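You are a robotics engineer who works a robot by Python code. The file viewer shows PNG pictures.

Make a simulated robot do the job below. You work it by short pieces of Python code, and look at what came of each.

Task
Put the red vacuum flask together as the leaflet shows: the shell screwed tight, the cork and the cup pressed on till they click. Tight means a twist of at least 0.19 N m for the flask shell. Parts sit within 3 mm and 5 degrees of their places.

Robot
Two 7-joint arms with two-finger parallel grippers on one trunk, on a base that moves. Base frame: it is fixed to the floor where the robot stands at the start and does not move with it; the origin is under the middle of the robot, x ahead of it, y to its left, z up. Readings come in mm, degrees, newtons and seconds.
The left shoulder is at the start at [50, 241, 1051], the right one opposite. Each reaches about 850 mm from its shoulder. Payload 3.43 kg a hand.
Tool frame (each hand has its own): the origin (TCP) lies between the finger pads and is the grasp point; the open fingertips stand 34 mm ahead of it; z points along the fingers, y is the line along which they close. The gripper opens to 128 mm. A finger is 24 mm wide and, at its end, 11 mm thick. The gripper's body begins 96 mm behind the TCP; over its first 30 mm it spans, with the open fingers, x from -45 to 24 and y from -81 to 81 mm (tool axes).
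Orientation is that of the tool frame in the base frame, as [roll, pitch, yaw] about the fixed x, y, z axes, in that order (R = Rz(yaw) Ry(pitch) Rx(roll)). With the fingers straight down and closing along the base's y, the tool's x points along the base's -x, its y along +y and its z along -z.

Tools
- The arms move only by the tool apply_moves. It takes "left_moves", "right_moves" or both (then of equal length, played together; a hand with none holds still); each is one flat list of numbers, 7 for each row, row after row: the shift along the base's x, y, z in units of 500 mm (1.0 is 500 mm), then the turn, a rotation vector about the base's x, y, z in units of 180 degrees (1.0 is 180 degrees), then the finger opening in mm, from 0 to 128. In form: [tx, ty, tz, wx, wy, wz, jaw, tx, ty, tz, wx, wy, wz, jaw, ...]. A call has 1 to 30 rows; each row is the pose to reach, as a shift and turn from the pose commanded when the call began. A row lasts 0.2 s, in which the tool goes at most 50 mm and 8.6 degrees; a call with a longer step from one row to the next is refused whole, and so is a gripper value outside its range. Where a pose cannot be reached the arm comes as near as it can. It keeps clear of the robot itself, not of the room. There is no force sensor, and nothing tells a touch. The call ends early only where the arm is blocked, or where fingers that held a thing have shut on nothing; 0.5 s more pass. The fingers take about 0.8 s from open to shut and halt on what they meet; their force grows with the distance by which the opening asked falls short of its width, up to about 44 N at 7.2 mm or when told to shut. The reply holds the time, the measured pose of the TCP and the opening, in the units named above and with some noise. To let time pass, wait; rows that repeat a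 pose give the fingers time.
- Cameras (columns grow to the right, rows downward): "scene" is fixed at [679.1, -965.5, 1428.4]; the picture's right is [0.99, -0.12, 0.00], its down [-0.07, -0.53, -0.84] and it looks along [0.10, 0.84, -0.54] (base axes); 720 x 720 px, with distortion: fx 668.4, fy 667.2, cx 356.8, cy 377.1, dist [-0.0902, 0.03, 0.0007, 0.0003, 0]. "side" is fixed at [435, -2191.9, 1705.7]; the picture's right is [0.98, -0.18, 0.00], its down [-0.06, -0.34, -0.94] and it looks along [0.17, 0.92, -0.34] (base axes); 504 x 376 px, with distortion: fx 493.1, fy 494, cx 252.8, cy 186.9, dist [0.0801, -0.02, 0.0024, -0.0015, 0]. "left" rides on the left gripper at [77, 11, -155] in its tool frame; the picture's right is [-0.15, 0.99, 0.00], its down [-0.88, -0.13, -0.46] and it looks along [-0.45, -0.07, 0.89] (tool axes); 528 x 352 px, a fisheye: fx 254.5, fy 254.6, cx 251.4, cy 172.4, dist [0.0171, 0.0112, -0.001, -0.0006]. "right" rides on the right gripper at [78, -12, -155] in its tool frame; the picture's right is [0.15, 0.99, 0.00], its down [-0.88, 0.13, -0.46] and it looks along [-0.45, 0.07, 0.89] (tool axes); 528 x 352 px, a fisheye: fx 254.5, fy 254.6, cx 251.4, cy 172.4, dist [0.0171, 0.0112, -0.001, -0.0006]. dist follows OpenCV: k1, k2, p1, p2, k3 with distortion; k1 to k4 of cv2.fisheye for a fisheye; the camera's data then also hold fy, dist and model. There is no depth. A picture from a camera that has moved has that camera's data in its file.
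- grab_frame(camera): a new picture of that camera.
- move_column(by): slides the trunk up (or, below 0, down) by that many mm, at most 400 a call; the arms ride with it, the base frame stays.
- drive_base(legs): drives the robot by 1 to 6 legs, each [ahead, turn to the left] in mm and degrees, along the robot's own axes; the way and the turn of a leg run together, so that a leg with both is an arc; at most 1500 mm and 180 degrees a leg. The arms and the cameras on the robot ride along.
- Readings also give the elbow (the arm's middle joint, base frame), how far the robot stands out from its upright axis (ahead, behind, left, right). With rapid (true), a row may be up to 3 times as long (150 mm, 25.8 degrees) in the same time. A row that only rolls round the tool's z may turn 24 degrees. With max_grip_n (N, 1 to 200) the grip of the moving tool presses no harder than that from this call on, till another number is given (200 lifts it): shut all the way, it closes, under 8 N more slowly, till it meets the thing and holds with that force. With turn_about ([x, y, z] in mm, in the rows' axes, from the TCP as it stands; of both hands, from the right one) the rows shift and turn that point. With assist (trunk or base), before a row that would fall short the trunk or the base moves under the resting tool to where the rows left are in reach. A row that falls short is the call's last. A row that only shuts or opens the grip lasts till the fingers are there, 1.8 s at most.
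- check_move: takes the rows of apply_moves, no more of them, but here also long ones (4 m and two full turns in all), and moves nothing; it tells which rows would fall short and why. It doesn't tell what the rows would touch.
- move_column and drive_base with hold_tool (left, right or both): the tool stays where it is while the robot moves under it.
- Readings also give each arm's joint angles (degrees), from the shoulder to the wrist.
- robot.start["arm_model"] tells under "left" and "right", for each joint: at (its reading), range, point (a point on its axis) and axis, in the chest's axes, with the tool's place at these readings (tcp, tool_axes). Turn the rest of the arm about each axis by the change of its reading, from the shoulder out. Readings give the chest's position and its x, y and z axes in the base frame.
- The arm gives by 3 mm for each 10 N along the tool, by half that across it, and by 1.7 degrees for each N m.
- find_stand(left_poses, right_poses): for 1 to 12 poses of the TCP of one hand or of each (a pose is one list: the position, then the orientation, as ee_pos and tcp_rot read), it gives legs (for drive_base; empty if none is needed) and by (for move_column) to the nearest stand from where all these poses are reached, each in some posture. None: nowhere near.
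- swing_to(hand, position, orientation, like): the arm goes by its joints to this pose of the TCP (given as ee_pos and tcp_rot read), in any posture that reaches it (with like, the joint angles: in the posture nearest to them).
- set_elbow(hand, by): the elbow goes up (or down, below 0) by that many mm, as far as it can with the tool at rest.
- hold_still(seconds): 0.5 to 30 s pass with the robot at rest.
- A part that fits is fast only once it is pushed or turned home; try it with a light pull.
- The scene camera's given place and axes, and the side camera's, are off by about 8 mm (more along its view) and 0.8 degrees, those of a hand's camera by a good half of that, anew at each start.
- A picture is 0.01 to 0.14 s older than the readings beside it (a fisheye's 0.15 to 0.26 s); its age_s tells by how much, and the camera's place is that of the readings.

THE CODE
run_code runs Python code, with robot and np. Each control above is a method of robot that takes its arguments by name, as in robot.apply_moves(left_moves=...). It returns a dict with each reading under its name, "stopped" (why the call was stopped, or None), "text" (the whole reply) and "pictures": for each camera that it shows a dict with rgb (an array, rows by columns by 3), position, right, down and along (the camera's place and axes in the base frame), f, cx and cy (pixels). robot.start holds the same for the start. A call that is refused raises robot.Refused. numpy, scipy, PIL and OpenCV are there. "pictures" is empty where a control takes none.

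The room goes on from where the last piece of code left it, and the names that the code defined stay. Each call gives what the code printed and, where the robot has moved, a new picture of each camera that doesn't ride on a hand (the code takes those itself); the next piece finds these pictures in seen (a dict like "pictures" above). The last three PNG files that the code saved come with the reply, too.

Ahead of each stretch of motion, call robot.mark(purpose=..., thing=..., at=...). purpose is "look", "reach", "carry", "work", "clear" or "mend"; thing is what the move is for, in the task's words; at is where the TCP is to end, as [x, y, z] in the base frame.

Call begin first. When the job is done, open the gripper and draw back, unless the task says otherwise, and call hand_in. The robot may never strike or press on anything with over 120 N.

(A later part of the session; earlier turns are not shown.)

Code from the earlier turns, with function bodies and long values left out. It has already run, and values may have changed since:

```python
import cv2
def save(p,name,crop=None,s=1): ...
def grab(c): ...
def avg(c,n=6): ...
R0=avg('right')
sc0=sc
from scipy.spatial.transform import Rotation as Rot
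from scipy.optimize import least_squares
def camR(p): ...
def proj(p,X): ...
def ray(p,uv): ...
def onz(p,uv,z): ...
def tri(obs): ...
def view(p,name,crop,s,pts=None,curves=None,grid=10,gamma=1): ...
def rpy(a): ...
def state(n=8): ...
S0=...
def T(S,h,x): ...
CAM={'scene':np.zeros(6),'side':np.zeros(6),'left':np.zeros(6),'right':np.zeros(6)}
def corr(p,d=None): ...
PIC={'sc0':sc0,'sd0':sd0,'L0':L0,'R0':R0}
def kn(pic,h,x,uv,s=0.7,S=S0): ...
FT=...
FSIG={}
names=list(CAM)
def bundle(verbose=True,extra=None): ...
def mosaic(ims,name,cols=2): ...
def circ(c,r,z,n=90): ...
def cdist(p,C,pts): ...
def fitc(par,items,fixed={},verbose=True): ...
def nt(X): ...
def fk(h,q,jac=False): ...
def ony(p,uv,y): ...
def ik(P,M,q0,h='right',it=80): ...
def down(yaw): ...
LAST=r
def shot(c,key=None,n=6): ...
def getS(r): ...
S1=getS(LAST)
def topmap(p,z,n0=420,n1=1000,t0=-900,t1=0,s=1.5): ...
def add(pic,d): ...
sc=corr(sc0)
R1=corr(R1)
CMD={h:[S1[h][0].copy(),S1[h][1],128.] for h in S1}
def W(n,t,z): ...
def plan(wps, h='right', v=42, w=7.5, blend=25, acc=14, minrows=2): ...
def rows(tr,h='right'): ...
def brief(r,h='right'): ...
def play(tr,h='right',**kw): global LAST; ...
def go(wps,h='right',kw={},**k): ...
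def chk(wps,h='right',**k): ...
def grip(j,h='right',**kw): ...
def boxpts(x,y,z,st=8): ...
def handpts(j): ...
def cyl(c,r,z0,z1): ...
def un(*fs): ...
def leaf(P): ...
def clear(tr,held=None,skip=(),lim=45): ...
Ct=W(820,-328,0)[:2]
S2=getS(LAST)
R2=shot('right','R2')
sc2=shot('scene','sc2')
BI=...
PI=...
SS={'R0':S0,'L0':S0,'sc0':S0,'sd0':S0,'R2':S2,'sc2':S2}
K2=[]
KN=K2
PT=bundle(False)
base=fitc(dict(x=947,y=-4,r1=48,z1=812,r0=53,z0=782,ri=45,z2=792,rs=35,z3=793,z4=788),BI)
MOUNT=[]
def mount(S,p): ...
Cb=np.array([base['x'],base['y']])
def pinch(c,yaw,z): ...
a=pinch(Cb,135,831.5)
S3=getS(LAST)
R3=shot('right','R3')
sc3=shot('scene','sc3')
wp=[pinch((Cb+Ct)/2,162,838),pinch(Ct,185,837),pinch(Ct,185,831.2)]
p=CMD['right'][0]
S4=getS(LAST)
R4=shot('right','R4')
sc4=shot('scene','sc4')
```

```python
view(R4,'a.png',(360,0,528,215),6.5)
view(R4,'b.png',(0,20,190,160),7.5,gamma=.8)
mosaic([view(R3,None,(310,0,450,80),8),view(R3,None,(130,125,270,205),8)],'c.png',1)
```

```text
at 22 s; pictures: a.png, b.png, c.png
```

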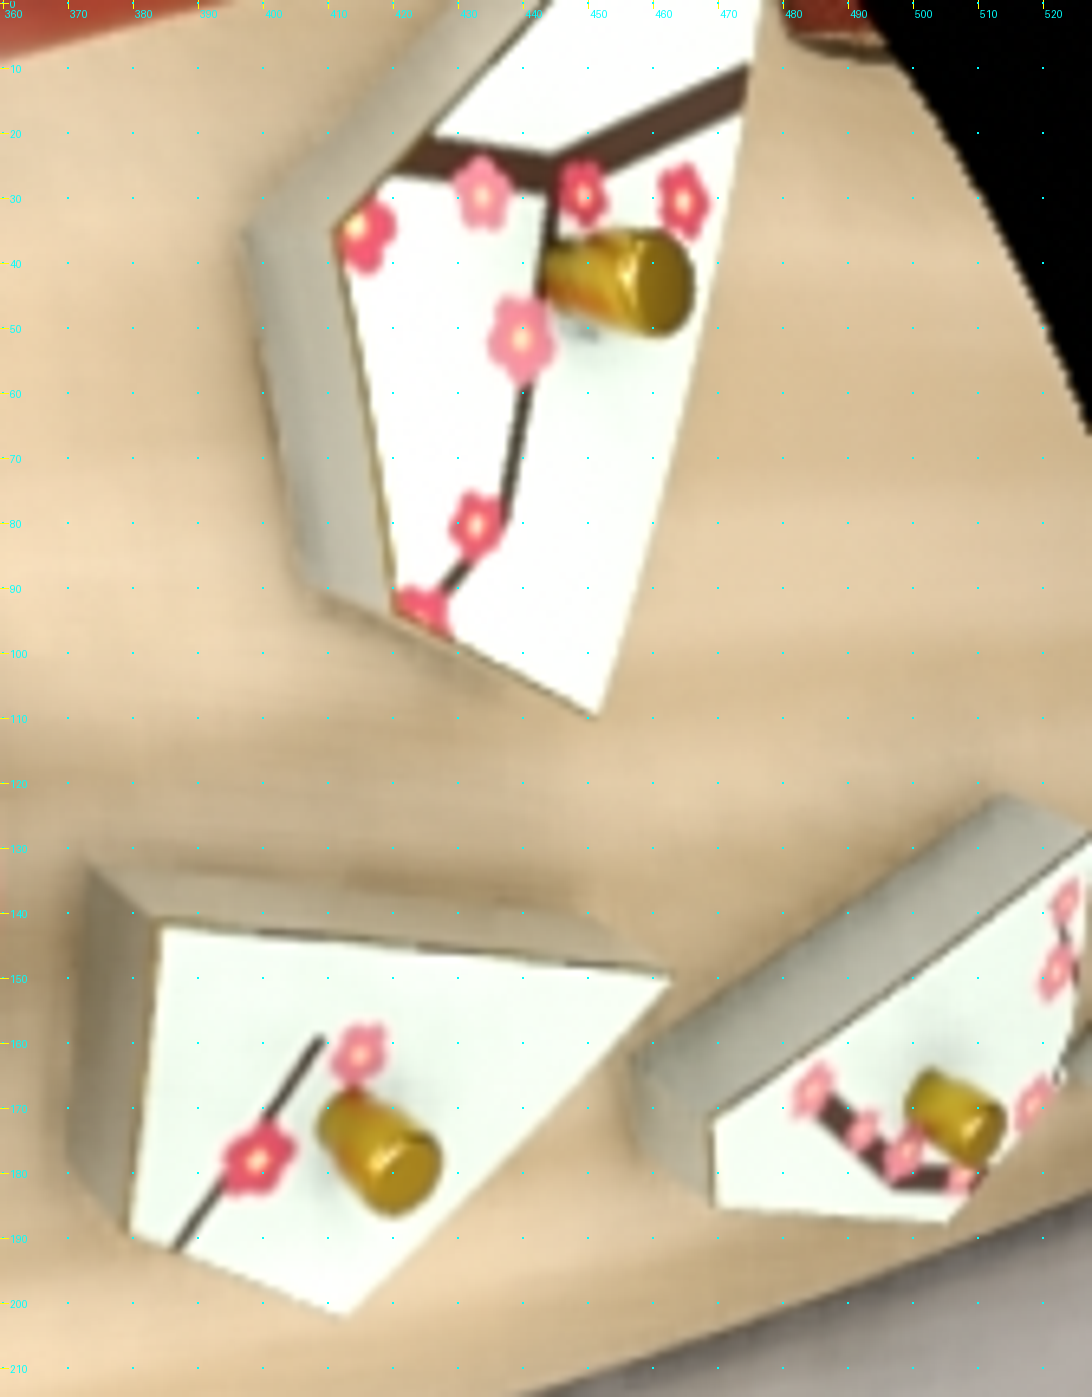

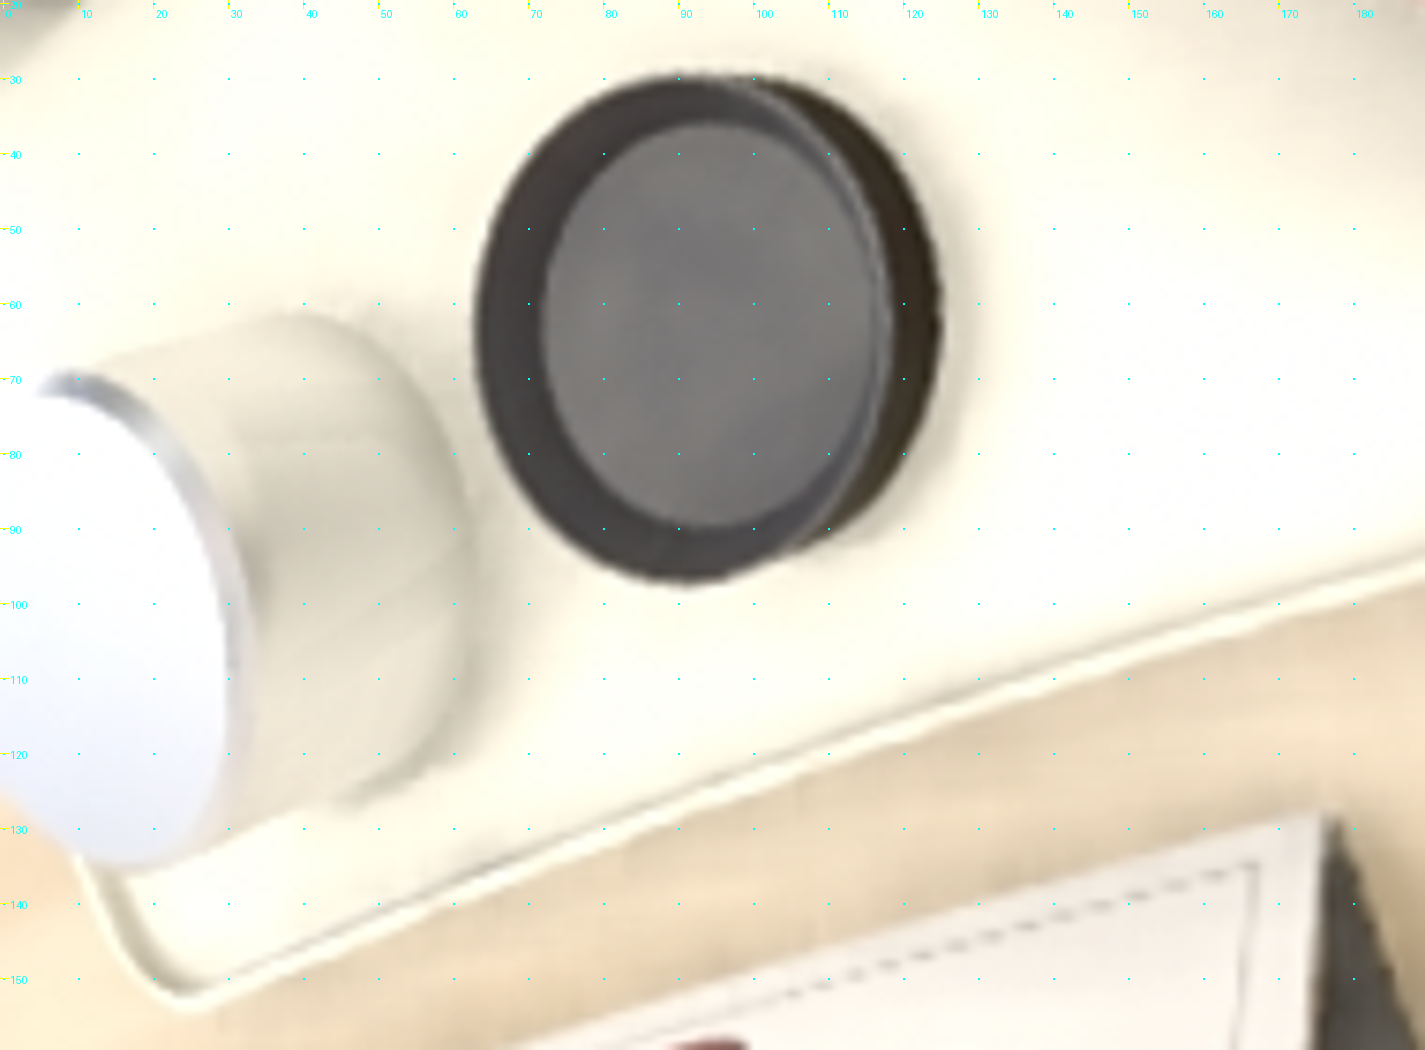

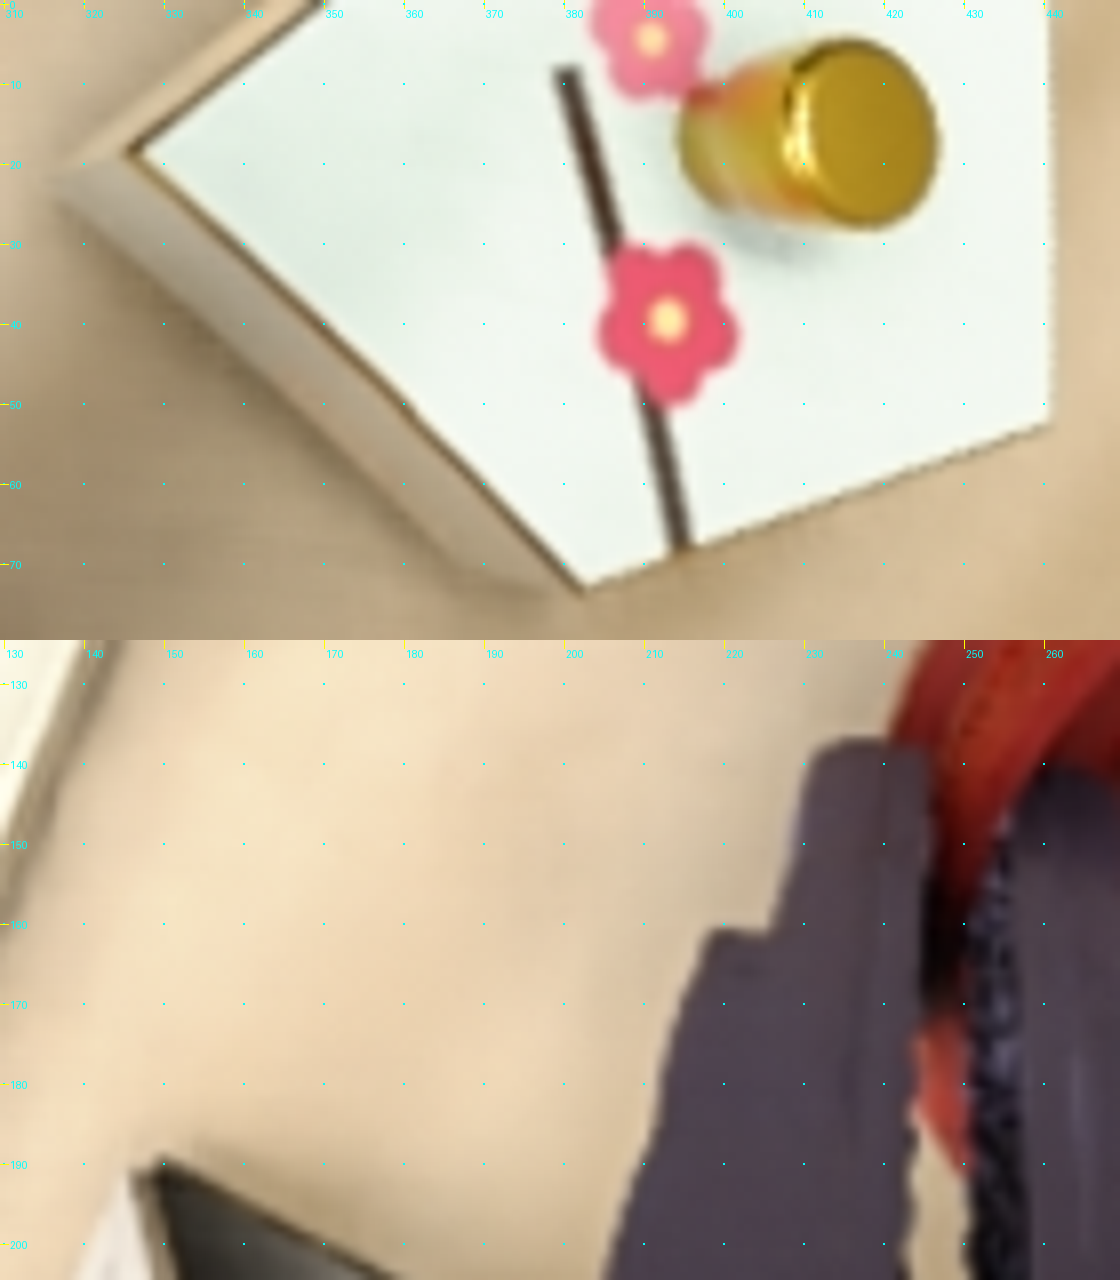

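```python
add('R4',dict(f3a=(399.1,178),f3b=(414.8,161.7),p3a=(383.6,141.5),p3b=(463.3,149.5),p3c=(378.9,189.3),p3d=(412.6,202.5),f6a=(464.7,30.4),f6b=(432.8,80.2),f5a=(484.7,167.2),leafB=(175.6,127.5),f6c=(433.5,29.5),f6d=(439.7,51.6),p6a=(451.6,110),f5b=(518.5,169.5)))
add('R1',dict(f6c=(227,112.6),f6d=(228.2,121.4),p6a=(232.8,146),f5b=(289,190.7)))
FT['f5b']={'R4':(522,149),'R1':(290,179.4)}
add('L1',dict(p6a=(108.2,155)))
add('R3',dict(f3a=(393,39.4),f3b=(391,4.4),p3a=(325.5,18.5),p3c=(382.2,73.8),p3d=(441.3,52.6),leafB=(146,190.7)))
del FT['knob3']['R2']
for k in ['f3a','f3b','f6a','f6b','f6c']: FSIG[k]=.3
FSIG['leafB']=.8
PT=bundle(False);print(CAM)
for k in ['p3a','f3a','f3b','f6a','f6b','fl3','fl1','leafB','ring','shell','liner','corktop']: print(k,PT[k])
```

```text
kn R0 [325.5 178. ] [0.18 1.33]
kn R0 [165.2 127.7] [-0.27  1.37]
kn R0 [164. 157.] [0.62 1.  ]
kn sc0 [ 76. 331.] [ 0.81 -1.39]
kn R0 [446. 221.] [-1.    0.25]
kn R2 [224.6 135.4] [ 1.03 -0.43]
kn R2 [269.8 171. ] [ 1.   -0.48]
kn sc2 [439.6 355.8] [0.98 0.69]
ring R0 [0.4  1.26]
p2a R0 [ 1.42 -0.15]
knob4 L0 [ 0.9  -0.35]
knob4 R1 [-1.05  0.14]
leafB R4 [0.19 1.23]
f3a R2 [ 1.76 -2.27]
f3a R3 [-0.92  0.17]
f3b R2 [ 1.42 -2.33]
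p3a R2 [ 1.03 -2.37]
corktop L0 [-0.3  -1.04]
p3c R2 [ 1.56 -1.51]
p3c R3 [-1.03  0.24]
p3d R2 [ 2.   -1.64]
{'scene': array([ 9.38,  0.34, 13.38, -0.11,  0.3 , -0.3 ]), 'side': array([ 2.91,  2.47, -3.43, -0.02, -0.09,  0.05]), 'left': array([ 2.37, -1.09, -9.33, -0.04, -0.11,  0.21]), 'right': array([ 1.69, -3.17, 11.65,  0.43, -0.26, -0.08])}
p3a [866.03  64.07 811.01]
f3a [901.1   99.16 812.04]
f3b [879.54 110.66 812.47]
f6a [731.98 123.45 812.92]
f6b [793.31  98.68 811.91]
fl3 [649.1  415.7  812.45]
fl1 [597.36  28.96 810.7 ]
leafB [ 894.15 -138.06  784.3 ]
ring [ 624.33 -178.32  797.05]
shell [ 737.54 -111.68 1003.23]
liner [ 738.08 -377.59  990.68]
corktop [ 737.25 -266.13  813.35]
at 22 s; pictures: none, as the robot has not moved
```

```python
NU={}
for k,p in PIC.items(): p['key']=k
def corr(p,d=None):
    raw=p.get('raw',p)
    if d is None: d=CAM[p['name']]+NU.get(raw.get('key'),0)
    q=dict(p); q['raw']=raw
    if 'M' not in raw:
        u,_,vt=np.linalg.svd(camR(raw)); raw['M']=u@vt
    M=raw['M']
    q['position']=raw['position']+d[:3]@M
    q['right'],q['down'],q['along']=Rot.from_rotvec(np.radians(d[3:])).as_matrix()@M
    return q
def shot(c,key=None,n=6):
    p=avg(c,n);p['name']=c;p['key']=key
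    if key: PIC[key]=p
    return corr(p)
# nominal mounts
def nominal(h):
    s=1 if h=='right' else -1
    a=np.radians(8.4);b=np.radians(27.15)
    ex=np.array([np.cos(a),-s*np.sin(a),0]);r=np.array([s*np.sin(a),np.cos(a),0]);ez=np.array([0,0,1.])
    return np.array([r,-np.cos(b)*ex-np.sin(b)*ez,-np.sin(b)*ex+np.cos(b)*ez])
print(Rot.from_matrix(nominal('right').T).as_rotvec(degrees=True))
MQ=Rot.concatenate([m[1] for m in MOUNT]).mean();MP=np.array([78.2,-11.7,-154.8]);print(MQ.as_rotvec(degrees=True),MQ.as_matrix().T)
RT=dict(R0.get('raw',R0));RT.pop('M',None);RT['position']=MP;RT['right'],RT['down'],RT['along']=MQ.as_matrix().T;RT['key']='RT';PIC['RT']=RT
K2=[]
for k,X,uv,s in KN:
    if k in('R0','R2') and np.linalg.norm(X-SS[k]['right'][0])<100: K2.append(('RT',SS[k]['right'][1].inv().apply(X-SS[k]['right'][0]),uv,s))
    else: K2.append((k,X,uv,max(s,.8)))
KN=K2
def bundle(show=0.9):
    keys=list(FT);nk=[k for k,p in PIC.items() if p['name'] in('left','right') and k!='RT' and any(k in f for f in FT.values())]
    X0=[tri([(corr(PIC[k]),np.array(uv)) for k,uv in FT[n].items()])[0] for n in keys]
    o=24+6*len(nk)
    x0=np.r_[np.concatenate([CAM[n] for n in names]),np.zeros(6*len(nk)),np.concatenate(X0)]
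    pri=np.r_[[6,6,14,.6,.6,.6]*2,[3.5,3.5,9,.4,.4,.4]*2,[.7,.7,.7,.15,.15,.15]*len(nk)]
    OBS={}
    for i,n in enumerate(keys):
        for k,uv in FT[n].items(): OBS.setdefault(k,[]).append((i,uv,FSIG.get(n,.5),n))
    XK=np.array([a[1] for a in KN])
    for i,(k,Xk,uv,s) in enumerate(KN): OBS.setdefault(k,[]).append((len(keys)+i,uv,s,'kn'))
    OA={k:(np.array([a[0] for a in v]),np.array([a[1] for a in v],float),np.array([a[2] for a in v])) for k,v in OBS.items()}
    def res(x,show=False):
        X=np.r_[x[o:].reshape(-1,3),XK];r=[x[:o]/pri]
        for k,(I,UV,SG) in OA.items():
            i=names.index(PIC[k]['name']);d=x[6*i:6*i+6].copy()
            if k in nk: j=24+6*nk.index(k);d+=x[j:j+6]
            e=proj(corr(PIC[k],d),X[I])-UV;r.append((e/SG[:,None]).ravel())
            if show:
                for a,ee in zip(OBS[k],e):
                    if np.abs(ee).max()>show: print('  res',k,a[3],ee)
        return np.concatenate(r)
    s=least_squares(res,x0,loss='soft_l1',f_scale=2)
    sg=np.sqrt(np.abs(np.diag(np.linalg.pinv(s.jac.T@s.jac))))
    for i,n in enumerate(names): CAM[n]=s.x[6*i:6*i+6];print(n,CAM[n],sg[6*i:6*i+6])
    for i,k in enumerate(nk): NU[k]=s.x[24+6*i:30+6*i];print(' nu',k,NU[k])
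    res(s.x,show)
    return dict(zip(keys,s.x[o:].reshape(-1,3)))
PT=bundle()
for k in ['p3a','f3a','f3b','f6a','f6b','fl3','fl1','leafB','ring','shell','liner','corktop']: print(k,PT[k])
def toolpose(p,raw=False):
    if raw: p=corr(p,CAM['right'])
    else: p=corr(p)
    t=corr(RT);Q=Rot.from_matrix(camR(p).T@camR(t));return p['position']-Q.apply(t['position']),Q
for p,S in [(R2,S2),(R3,S3),(R4,S4)]:
    for raw in (True,False):
        a,b=toolpose(p,raw);print(a,b.as_euler('xyz',degrees=True),end=' | ')
    print(S['right'][0],S['right'][1].as_euler('xyz',degrees=True))
print(CMD['right'][0])
```

```text
[-22.37 -19.31  79.96]
[-22.33 -19.34  79.89] [[ 0.15  0.99  0.  ]
 [-0.88  0.13 -0.46]
 [-0.45  0.07  0.89]]
scene [ 8.7  -2.36 12.37  0.07  0.26 -0.34] [2.03 1.93 1.38 0.1  0.1  0.08]
side [ 2.2   0.28 -3.15  0.04 -0.11  0.1 ] [4.77 4.79 6.35 0.12 0.12 0.19]
left [ 2.89 -0.3  -9.02 -0.15 -0.02  0.22] [0.92 0.97 1.03 0.16 0.15 0.14]
right [ 2.86 -3.01 11.88  0.42  0.01  0.11] [0.52 0.5  0.6  0.14 0.14 0.11]
 nu L0 [-0.07 -0.19 -0.09 -0.02  0.03 -0.  ]
 nu R0 [ 0.1   0.27  0.    0.09 -0.08 -0.01]
 nu R1 [ 0.53 -0.28 -0.55 -0.03 -0.06 -0.1 ]
 nu L1 [ 0.18  0.18  0.04  0.   -0.04  0.03]
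 nu R2 [ 0.26 -0.19 -1.77 -0.08 -0.08  0.04]
 nu R3 [-0.4  -0.1   1.39  0.01  0.08  0.  ]
 nu R4 [-0.21  0.27  0.69  0.08  0.13  0.07]
  res sc0 trayC [-0.92  0.05]
  res sc0 kn [ 0.98 -0.98]
  res sc0 kn [-1.06  0.01]
  res R0 p2a [ 1.35 -0.25]
  res R2 leafB [-0.74  1.03]
p3a [866.51  63.58 809.83]
f3a [901.58  98.58 810.72]
f3b [880.09 110.33 810.81]
f6a [732.96 122.78 810.87]
f6b [794.33  97.94 810.35]
fl3 [649.45 415.67 810.64]
fl1 [597.68  28.52 810.55]
leafB [ 894.59 -138.71  784.11]
ring [ 624.27 -178.94  797.31]
shell [ 737.47 -112.21 1003.34]
liner [ 737.8  -378.6   991.91]
corktop [ 736.79 -265.85  815.5 ]
[916.8  -34.72 893.22] [-179.92   -0.27  135.13] | [916.16 -33.63 894.6 ] [-179.96   -0.36  135.2 ] | [916.7 -34.1 893.1] [-179.9   -0.3  135. ]
[916.38 -33.86 835.96] [179.74   0.36 135.14] | [916.48 -34.7  834.7 ] [179.81   0.39 135.1 ] | [915.6 -35.2 836.2] [179.7   0.3 135.2]
[884.35 -65.79 880.37] [ 179.69    0.08 -179.73] | [885.19 -66.23 880.  ] [ 179.82    0.18 -179.72] | [884.8 -66.2 880. ] [ 179.7    0.1 -179.6]
[886.48 -64.92 881.2 ]
at 22 s; pictures: none, as the robot has not moved
```

```python
from scipy.ndimage import map_coordinates, gaussian_filter
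CH=dict(lum=lambda a:a.mean(2),g=lambda a:a[...,1],r=lambda a:a[...,0],b=lambda a:a[...,2],red=lambda a:a[...,0]-a[...,1],yel=lambda a:a[...,0]-a[...,2])
def edges(p,C,ch='lum',pol=1,w=3,thr=4,mask=None):
    # pol=+1: brighter outside
    I=gaussian_filter(CH[ch](p['rgb'].astype(float)),.5);U=proj(p,C)
    t=np.roll(U,-1,0)-np.roll(U,1,0);t/=np.linalg.norm(t,axis=1,keepdims=True);n=np.c_[t[:,1],-t[:,0]]
    n*=np.sign(((U-U.mean(0))*n).sum(1))[:,None]
    s=np.arange(-w-.5,w+.51,.1);P=U[:,None]+s[None,:,None]*n[:,None]
    V=map_coordinates(I,[P[...,1],P[...,0]],order=3,mode='nearest');G=np.gradient(V,s,axis=1)
    G=np.abs(G) if pol==0 else G*pol
    i=G.argmax(1);g=G.max(1);E=U+s[i][:,None]*n
    ok=(g>thr)&(np.abs(s[i])<w+.3)&(E[:,0]>1)&(E[:,1]>1)&(E[:,0]<I.shape[1]-2)&(E[:,1]<I.shape[0]-2)
    if mask is not None: ok&=mask(E,C)
    return E[ok]
def fingermask(j,zmax=34):
    m=np.zeros((352,528),np.uint8);t=corr(RT)
    for s in(1,-1):
        for (y0,y1,z0,z1) in[(j/2,j/2+12,-4,zmax),(j/2,j/2+17,-96,0)]:
            U=proj(t,boxpts((-12.5,12.5),tuple(sorted((s*y0,s*y1))),(z0,z1)));cv2.fillConvexPoly(m,cv2.convexHull(np.round(U).astype(np.int32)),1)
    cv2.fillPoly(m,[np.array([[14,272],[50,229],[150,251],[260,267],[360,273],[437,270],[463,313],[480,352],[0,352]],np.int32)],1)
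    m=cv2.dilate(m,np.ones((5,5),np.uint8))
    return lambda E,C:m[np.clip(np.round(E[:,1]).astype(int),0,351),np.clip(np.round(E[:,0]).astype(int),0,527)]==0
def side(p,s,lim=.15,other=None):
    # s=+1: the half of the circle that faces the camera
    def f(E,C):
        c=C.mean(0);a=(C-c)[:,:2];b=(p['position']-C)[:,:2]
        ok=s*(a*b).sum(1)/np.linalg.norm(a,axis=1)/np.linalg.norm(b,axis=1)>lim
        return ok&other(E,C) if other else ok
    return f
def autofit(par,specs,fixed={},ws=(4,2,1.2),extra=[]):
    v=dict(par);v.update(fixed)
    for k,w in enumerate(ws):
        items=[(p,r,z,edges(p,circ((v['x'],v['y']),v[r],v[z],120),ch,pol,w,mask=m)) for p,r,z,ch,pol,m in specs]
        items=[i for i in items if len(i[3])]
        v=fitc({k:a for k,a in v.items() if k not in fixed},items+extra,fixed,verbose=k==len(ws)-1)
    v['items']=items;return v
def fitc(par,items,fixed={},verbose=True):
    ks=[k for k in par if k not in fixed];x0=np.array([par[k] for k in ks],float)
    def res(x):
        v=dict(zip(ks,x+x0)); v.update(fixed)
        return np.concatenate([cdist(p,circ((v['x'],v['y']),v[r],v[z],720),pts) for p,r,z,pts in items]+[x*.003])
    s=least_squares(res,np.zeros(len(ks)),loss='cauchy',f_scale=.5)
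    v=dict(zip(ks,s.x+x0)); v.update(fixed)
    if verbose: print({k:round(float(a),1) for k,a in v.items()},'med',round(float(np.median(np.abs(s.fun))),2),'n',len(s.fun))
    return v
def showfit(v,name=None,size=700,gamma=1,mar=8):
    ps={}
    for p,r,z,E in v['items']: ps.setdefault(id(p),[p,[],[]]);ps[id(p)][1].append(E);ps[id(p)][2].append(circ((v['x'],v['y']),v[r],v[z],60))
    ims=[]
    for p,E,C in ps.values():
        U=proj(p,np.concatenate(C));c=(U.min(0)+U.max(0))/2;h=int((U.max(0)-U.min(0)).max()/2+mar)
        ims.append(view(p,None,(int(c[0])-h,int(c[1])-h,int(c[0])+h,int(c[1])+h),size/2/h,curves=C,grid=0,gamma=gamma))
    if name: mosaic(ims,name,2)
    return ims
R2,R3,R4,sc4=[corr(p) for p in(R2,R3,R4,sc4)];sc=corr(sc0)
fm=fingermask(24)
b4=autofit(dict(x=Ct[0],y=Ct[1],r0=55.7,z2=791.5,ri=45.4,z1=811.3,r1=49,z0=783),[(R4,'r0','z2','g',1,side(R4,1,-.3,fm)),(R4,'r1','z1','g',1,side(R4,-1,.85,fm)),(R4,'ri','z1','r',1,fm),(sc4,'r1','z1','g',1,side(sc4,-1,.2,lambda E,C:(E[:,0]<404)|(E[:,0]>426))),(sc4,'r0','z0','g',1,side(sc4,1))])
showfit(b4,'a.png')
sp=[]
for p in(R2,R3,R4): sp+=[(p,'r','z1','lum',1,side(p,-1)),(p,'r','z0','lum',1,side(p,1)),(p,'ri','z2','lum',-1,side(p,-1,-.1)),(p,'rr','z1','lum',-1,side(p,1,.3))]
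pad=autofit(dict(x=833,y=-227.5,r=33.8,rr=33.8,z1=797.5,z0=785,ri=27.4,z2=790),sp)
showfit(pad,'b.png',gamma=.6)
Cp=np.array([pad['x'],pad['y']]);Cb=np.array([b4['x'],b4['y']])
for yw in(145,155,165):
    print(yw);clear([(np.r_[Cp,826],down(yw),85)]);clear([(np.r_[Cb,846],down(yw),80)])
clear(plan([(W(770,-470,900),down(160),70),(np.r_[Cp,862],down(152),86)],v=20))
```

```text
{'x': 882.8, 'y': -12.3, 'r0': 56.7, 'z2': 780.4, 'ri': 46.4, 'z1': 809.7, 'r1': 49.4, 'z0': 781.4} med 0.11 n 266
{'x': 833.2, 'y': -228.4, 'r': 33.3, 'rr': 34.0, 'z1': 800.9, 'z0': 785.8, 'ri': 26.7, 'z2': 793.4} med 0.18 n 558
145
clear 1 {('cup', 'fing'): (26, 0), ('cork', 'fing'): (34, 0), ('leaf', 'fing'): (40, 0), ('liner', 'body'): (38, 0), ('shell', 'cam'): (5, 0)}
clear 1 {('tile3', 'fing'): (23, 0), ('shell', 'body'): (22, 0)}
155
clear 1 {('cup', 'fing'): (16, 0), ('cork', 'fing'): (42, 0), ('leaf', 'fing'): (45, 0), ('liner', 'body'): (37, 0), ('shell', 'cam'): (16, 0)}
clear 1 {('tile3', 'fing'): (19, 0), ('shell', 'body'): (26, 0)}
165
clear 1 {('cup', 'fing'): (6, 0), ('shell', 'body'): (33, 0), ('liner', 'body'): (33, 0), ('shell', 'cam'): (27, 0)}
clear 1 {('tile3', 'fing'): (17, 0), ('shell', 'body'): (35, 0)}
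clear 11 {('leaf', 'fing'): (24, 5), ('shell', 'cam'): (25, 8), ('leaf', 'body'): (45, 4), ('cup', 'fing'): (21, 9), ('cork', 'fing'): (41, 10), ('liner', 'body'): (44, 10)}
at 22 s; pictures: a.png, b.png
```

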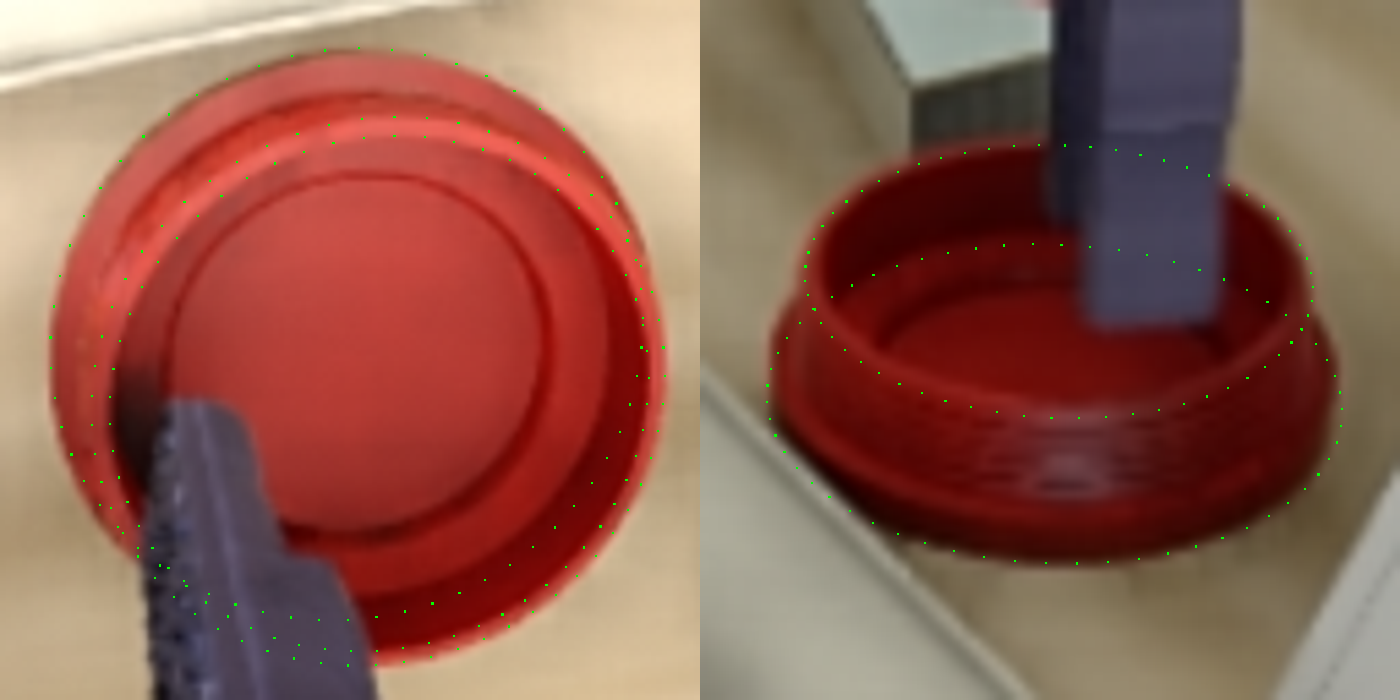

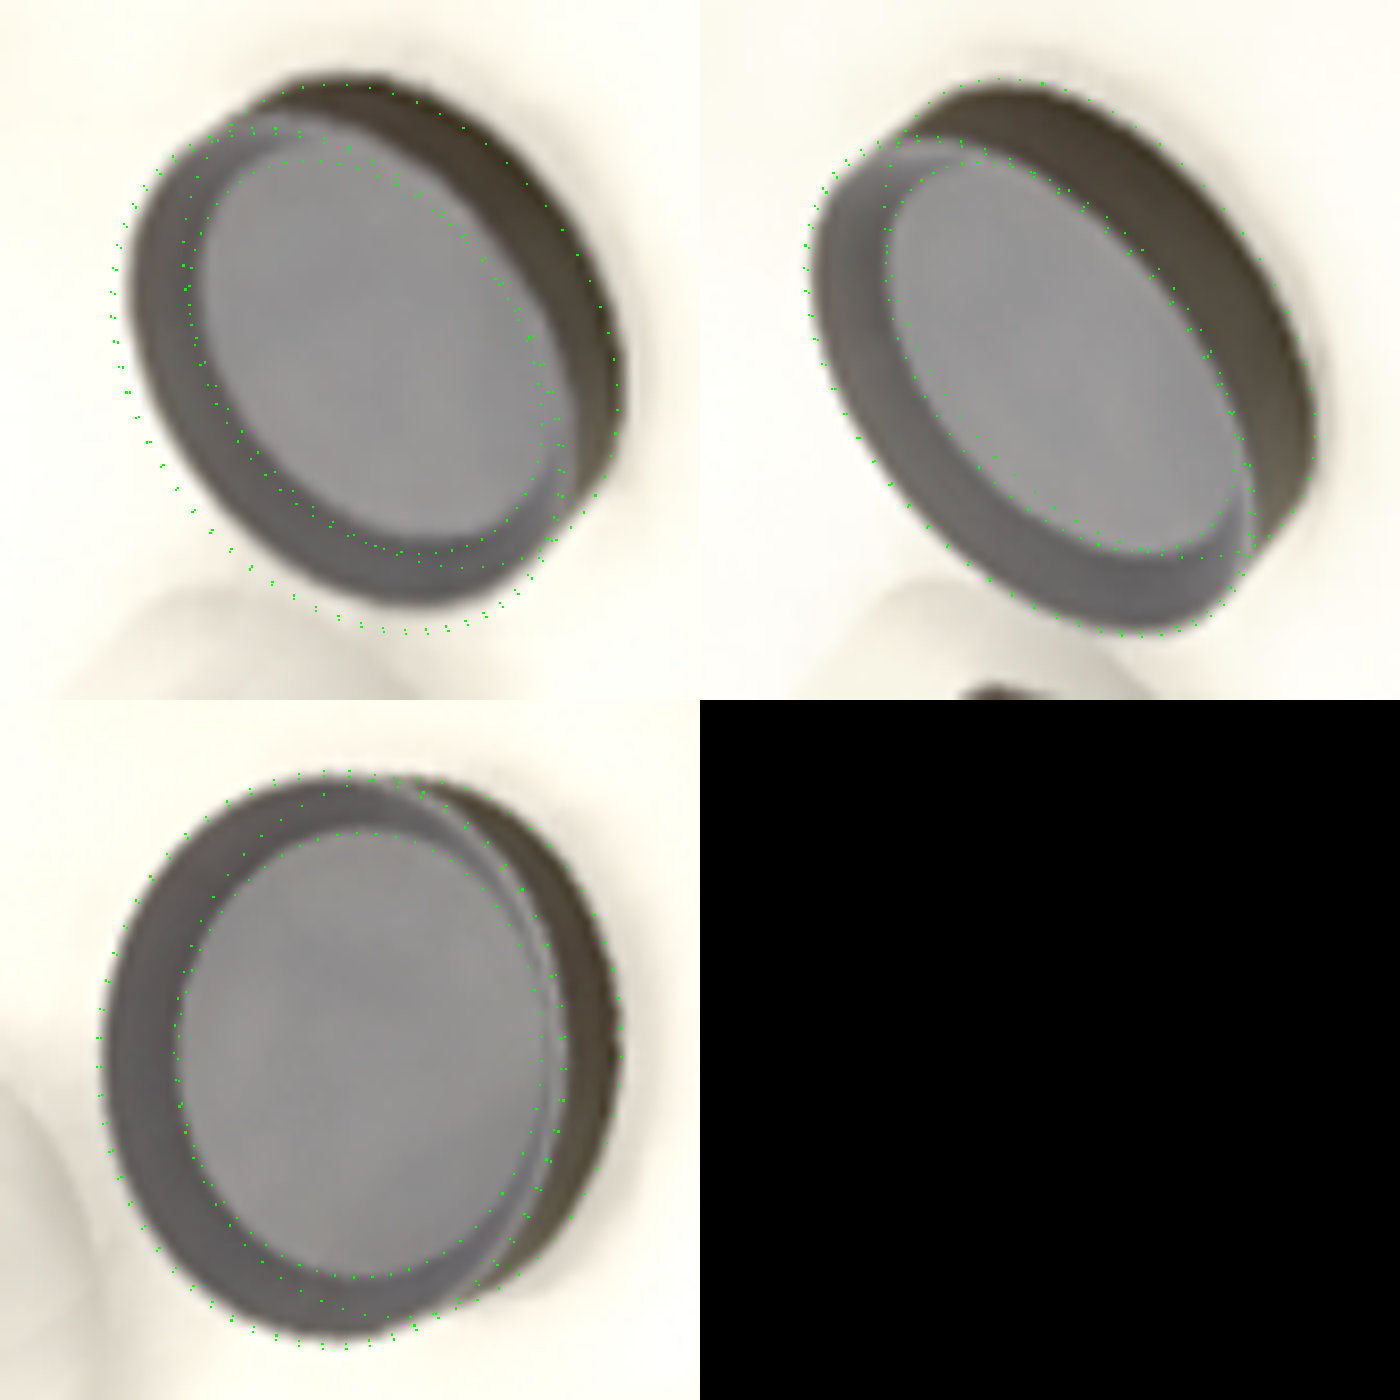

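```python
CMD['right'][0]=CMD['right'][0]+[-1.2,-1.1,-1.0]
robot.mark(purpose='reach',thing='black pad',at=[833.,-228.,828.])
go([(W(765,-465,898),down(162),70),(np.r_[Cp,866],down(153),84)])
Ra=shot('right',None,1);Rb=shot('right',None,1)
def settle():
    global LAST
    LAST=robot.hold_still(seconds=.5);brief(LAST);return getS(LAST)
S5=settle();R5=shot('right','R5');sc5=shot('scene','sc5');print(mount(S5,R5))
fm=fingermask(84)
for p in (Ra,Rb,R5):
    print(toolpose(p)[0],p['age_s'])
    v=autofit(dict(x=833,y=-228,r=33.8,ri=27.4),[(p,'r','z1','lum',1,side(p,-1,.1,fm)),(p,'r','z0','lum',1,side(p,1,.1,fm)),(p,'ri','z2','lum',-1,fm)],dict(z1=799,z0=785.5,z2=791))
showfit(v,'b.png',gamma=.6)
view(R5,'a.png',(0,0,528,352),2.8,grid=20,pts=proj(R5,np.array(list(PT.values()))),curves=[circ(Cb,49,811.3)])
```

```text
t 24.1 pos [ 833.4 -228.1  867.9] rot [-180.0, 0.6, 153.3] gap 83.5 | err [0.23 0.3  1.9 ] [-0.27 -0.54  0.3 ] | q [  89.   68. -110.   78.  -86.   68. -124.] elbow [ 576. -348. 1211.] chest 1220.2 
["right joints allow a turn about the tool's z of: [290.0, -40.0]"]
t 24.6 pos [ 833.4 -227.6  867.9] rot [-180.0, 0.6, 153.4] gap 83.5 | err [0.23 0.8  1.9 ] [-0.27 -0.54  0.4 ] | q [  89.   68. -110.   78.  -86.   69. -124.] elbow [ 574. -347. 1208.] chest 1220.2 
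[  77.27  -11.09 -153.92  -22.26  -19.33   79.96]
[ 834.26 -228.08  866.87] 0.22
{'x': 832.0, 'y': -231.7, 'r': 33.4, 'ri': 26.9, 'z1': 799.0, 'z0': 785.5, 'z2': 791.0} med 0.19 n 236
[ 834.26 -228.08  866.87] 0.22
{'x': 832.0, 'y': -231.7, 'r': 33.4, 'ri': 26.9, 'z1': 799.0, 'z0': 785.5, 'z2': 791.0} med 0.15 n 236
[ 834.33 -227.56  866.95] 0.229
{'x': 834.3, 'y': -227.6, 'r': 33.6, 'ri': 27.1, 'z1': 799.0, 'z0': 785.5, 'z2': 791.0} med 0.1 n 236
at 25 s; pictures: scene, side, b.png, a.png
```

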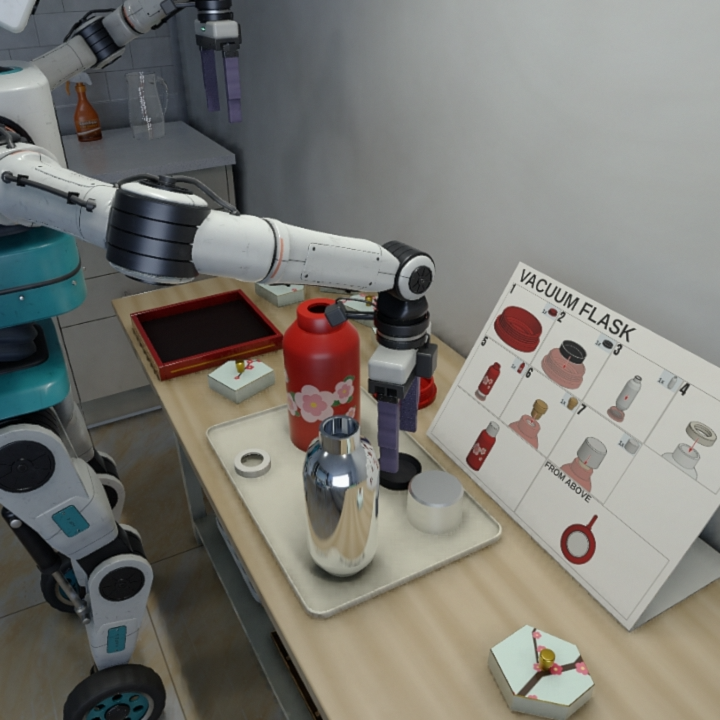

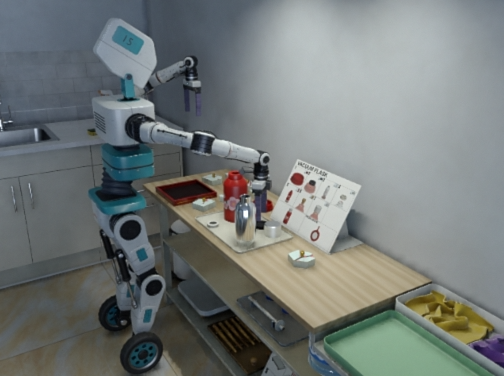

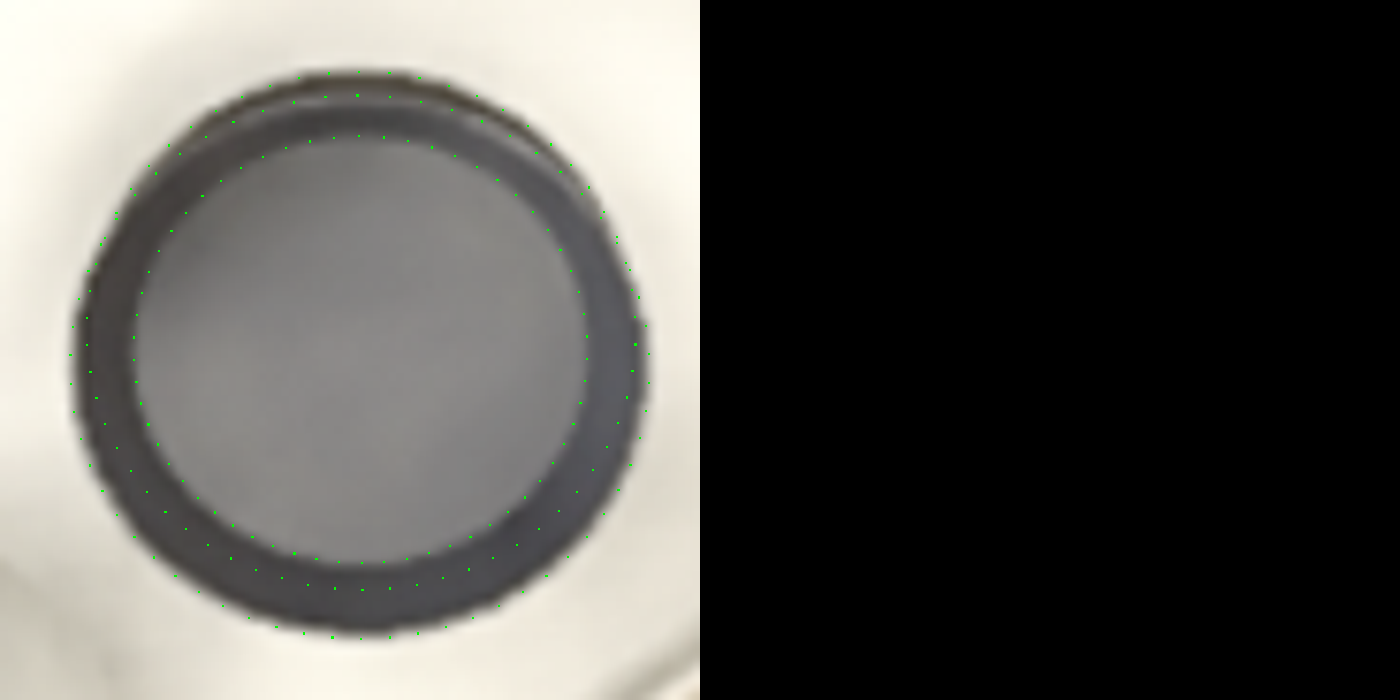

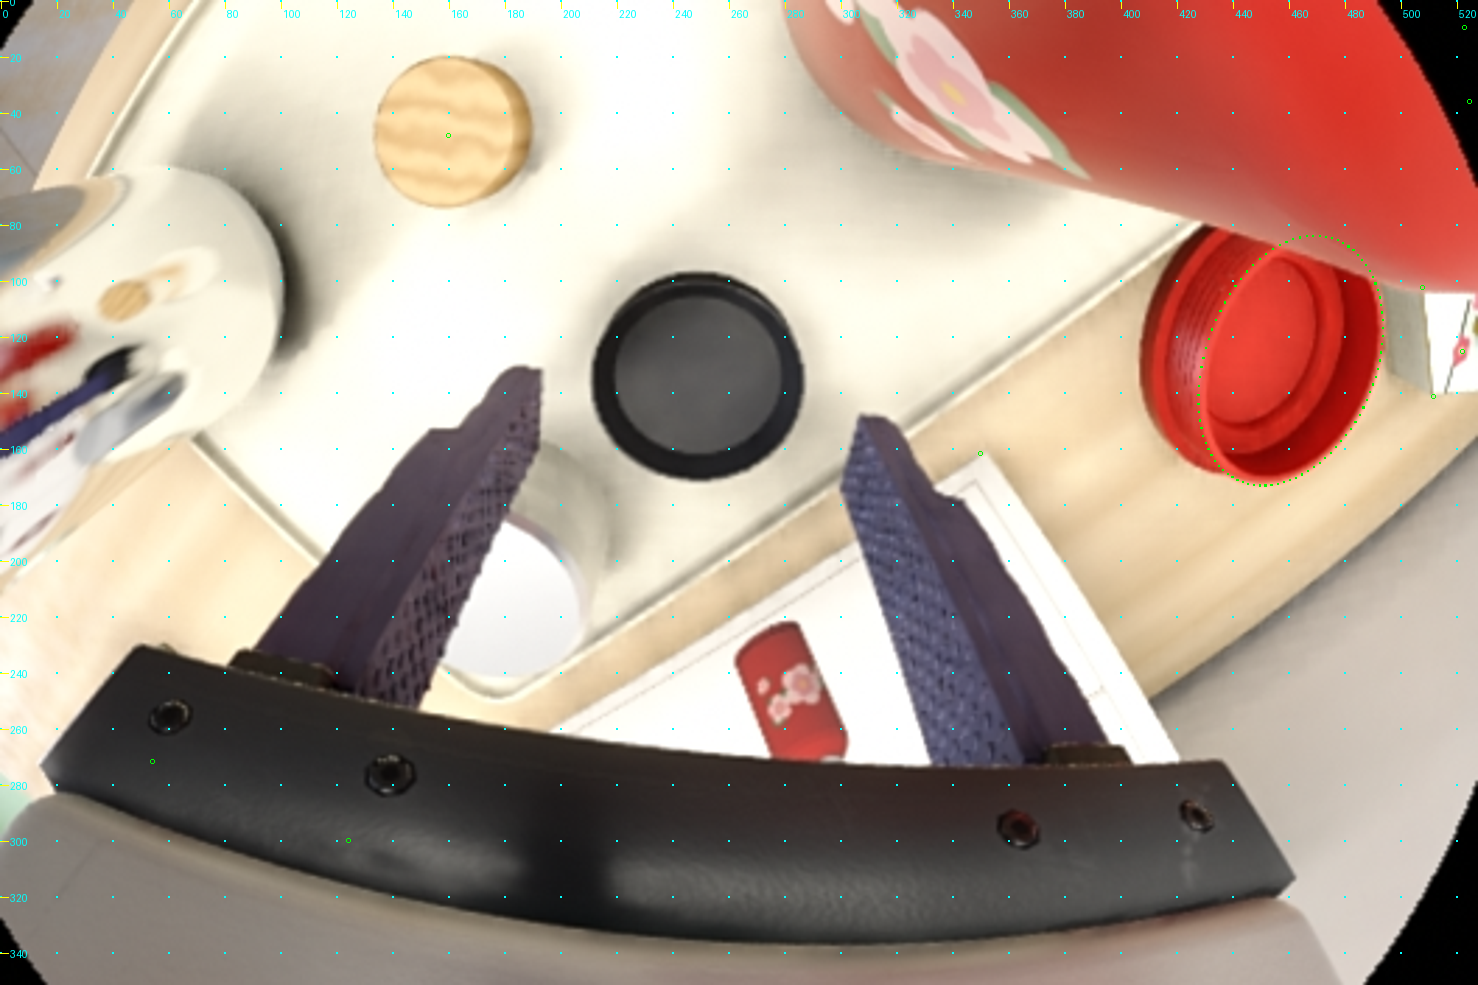

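```python
mosaic([view(R5,None,(488,95,528,150),12),view(R5,None,(330,145,370,190),12,gamma=2),view(sc5,None,(372,410,427,480),10,pts=proj(sc5,toolpose(R5)[0]+toolpose(R5)[1].apply([[x,y,34] for x in(-12,12) for y in (-53.8,-42.8,42.8)]))),view(sc4,None,(395,350,435,395),14,pts=proj(sc4,T(S4,'right',[[x,y,34] for x in(-12,12) for y in (-23.8,-12.8,12.8)])))],'a.png')
ck=autofit(dict(x=737,y=-266,r=20),[(R5,'r','z','b',0,side(R5,-1,-2))],dict(z=815))
print(proj(R5,[ck['x'],ck['y'],815]));showfit(ck,'b.png')
```

```text
{'x': 735.6, 'y': -266.9, 'r': 21.6, 'z': 815.0} med 0.11 n 90
[[158.35  46.86]]
at 25 s; pictures: a.png, b.png
```

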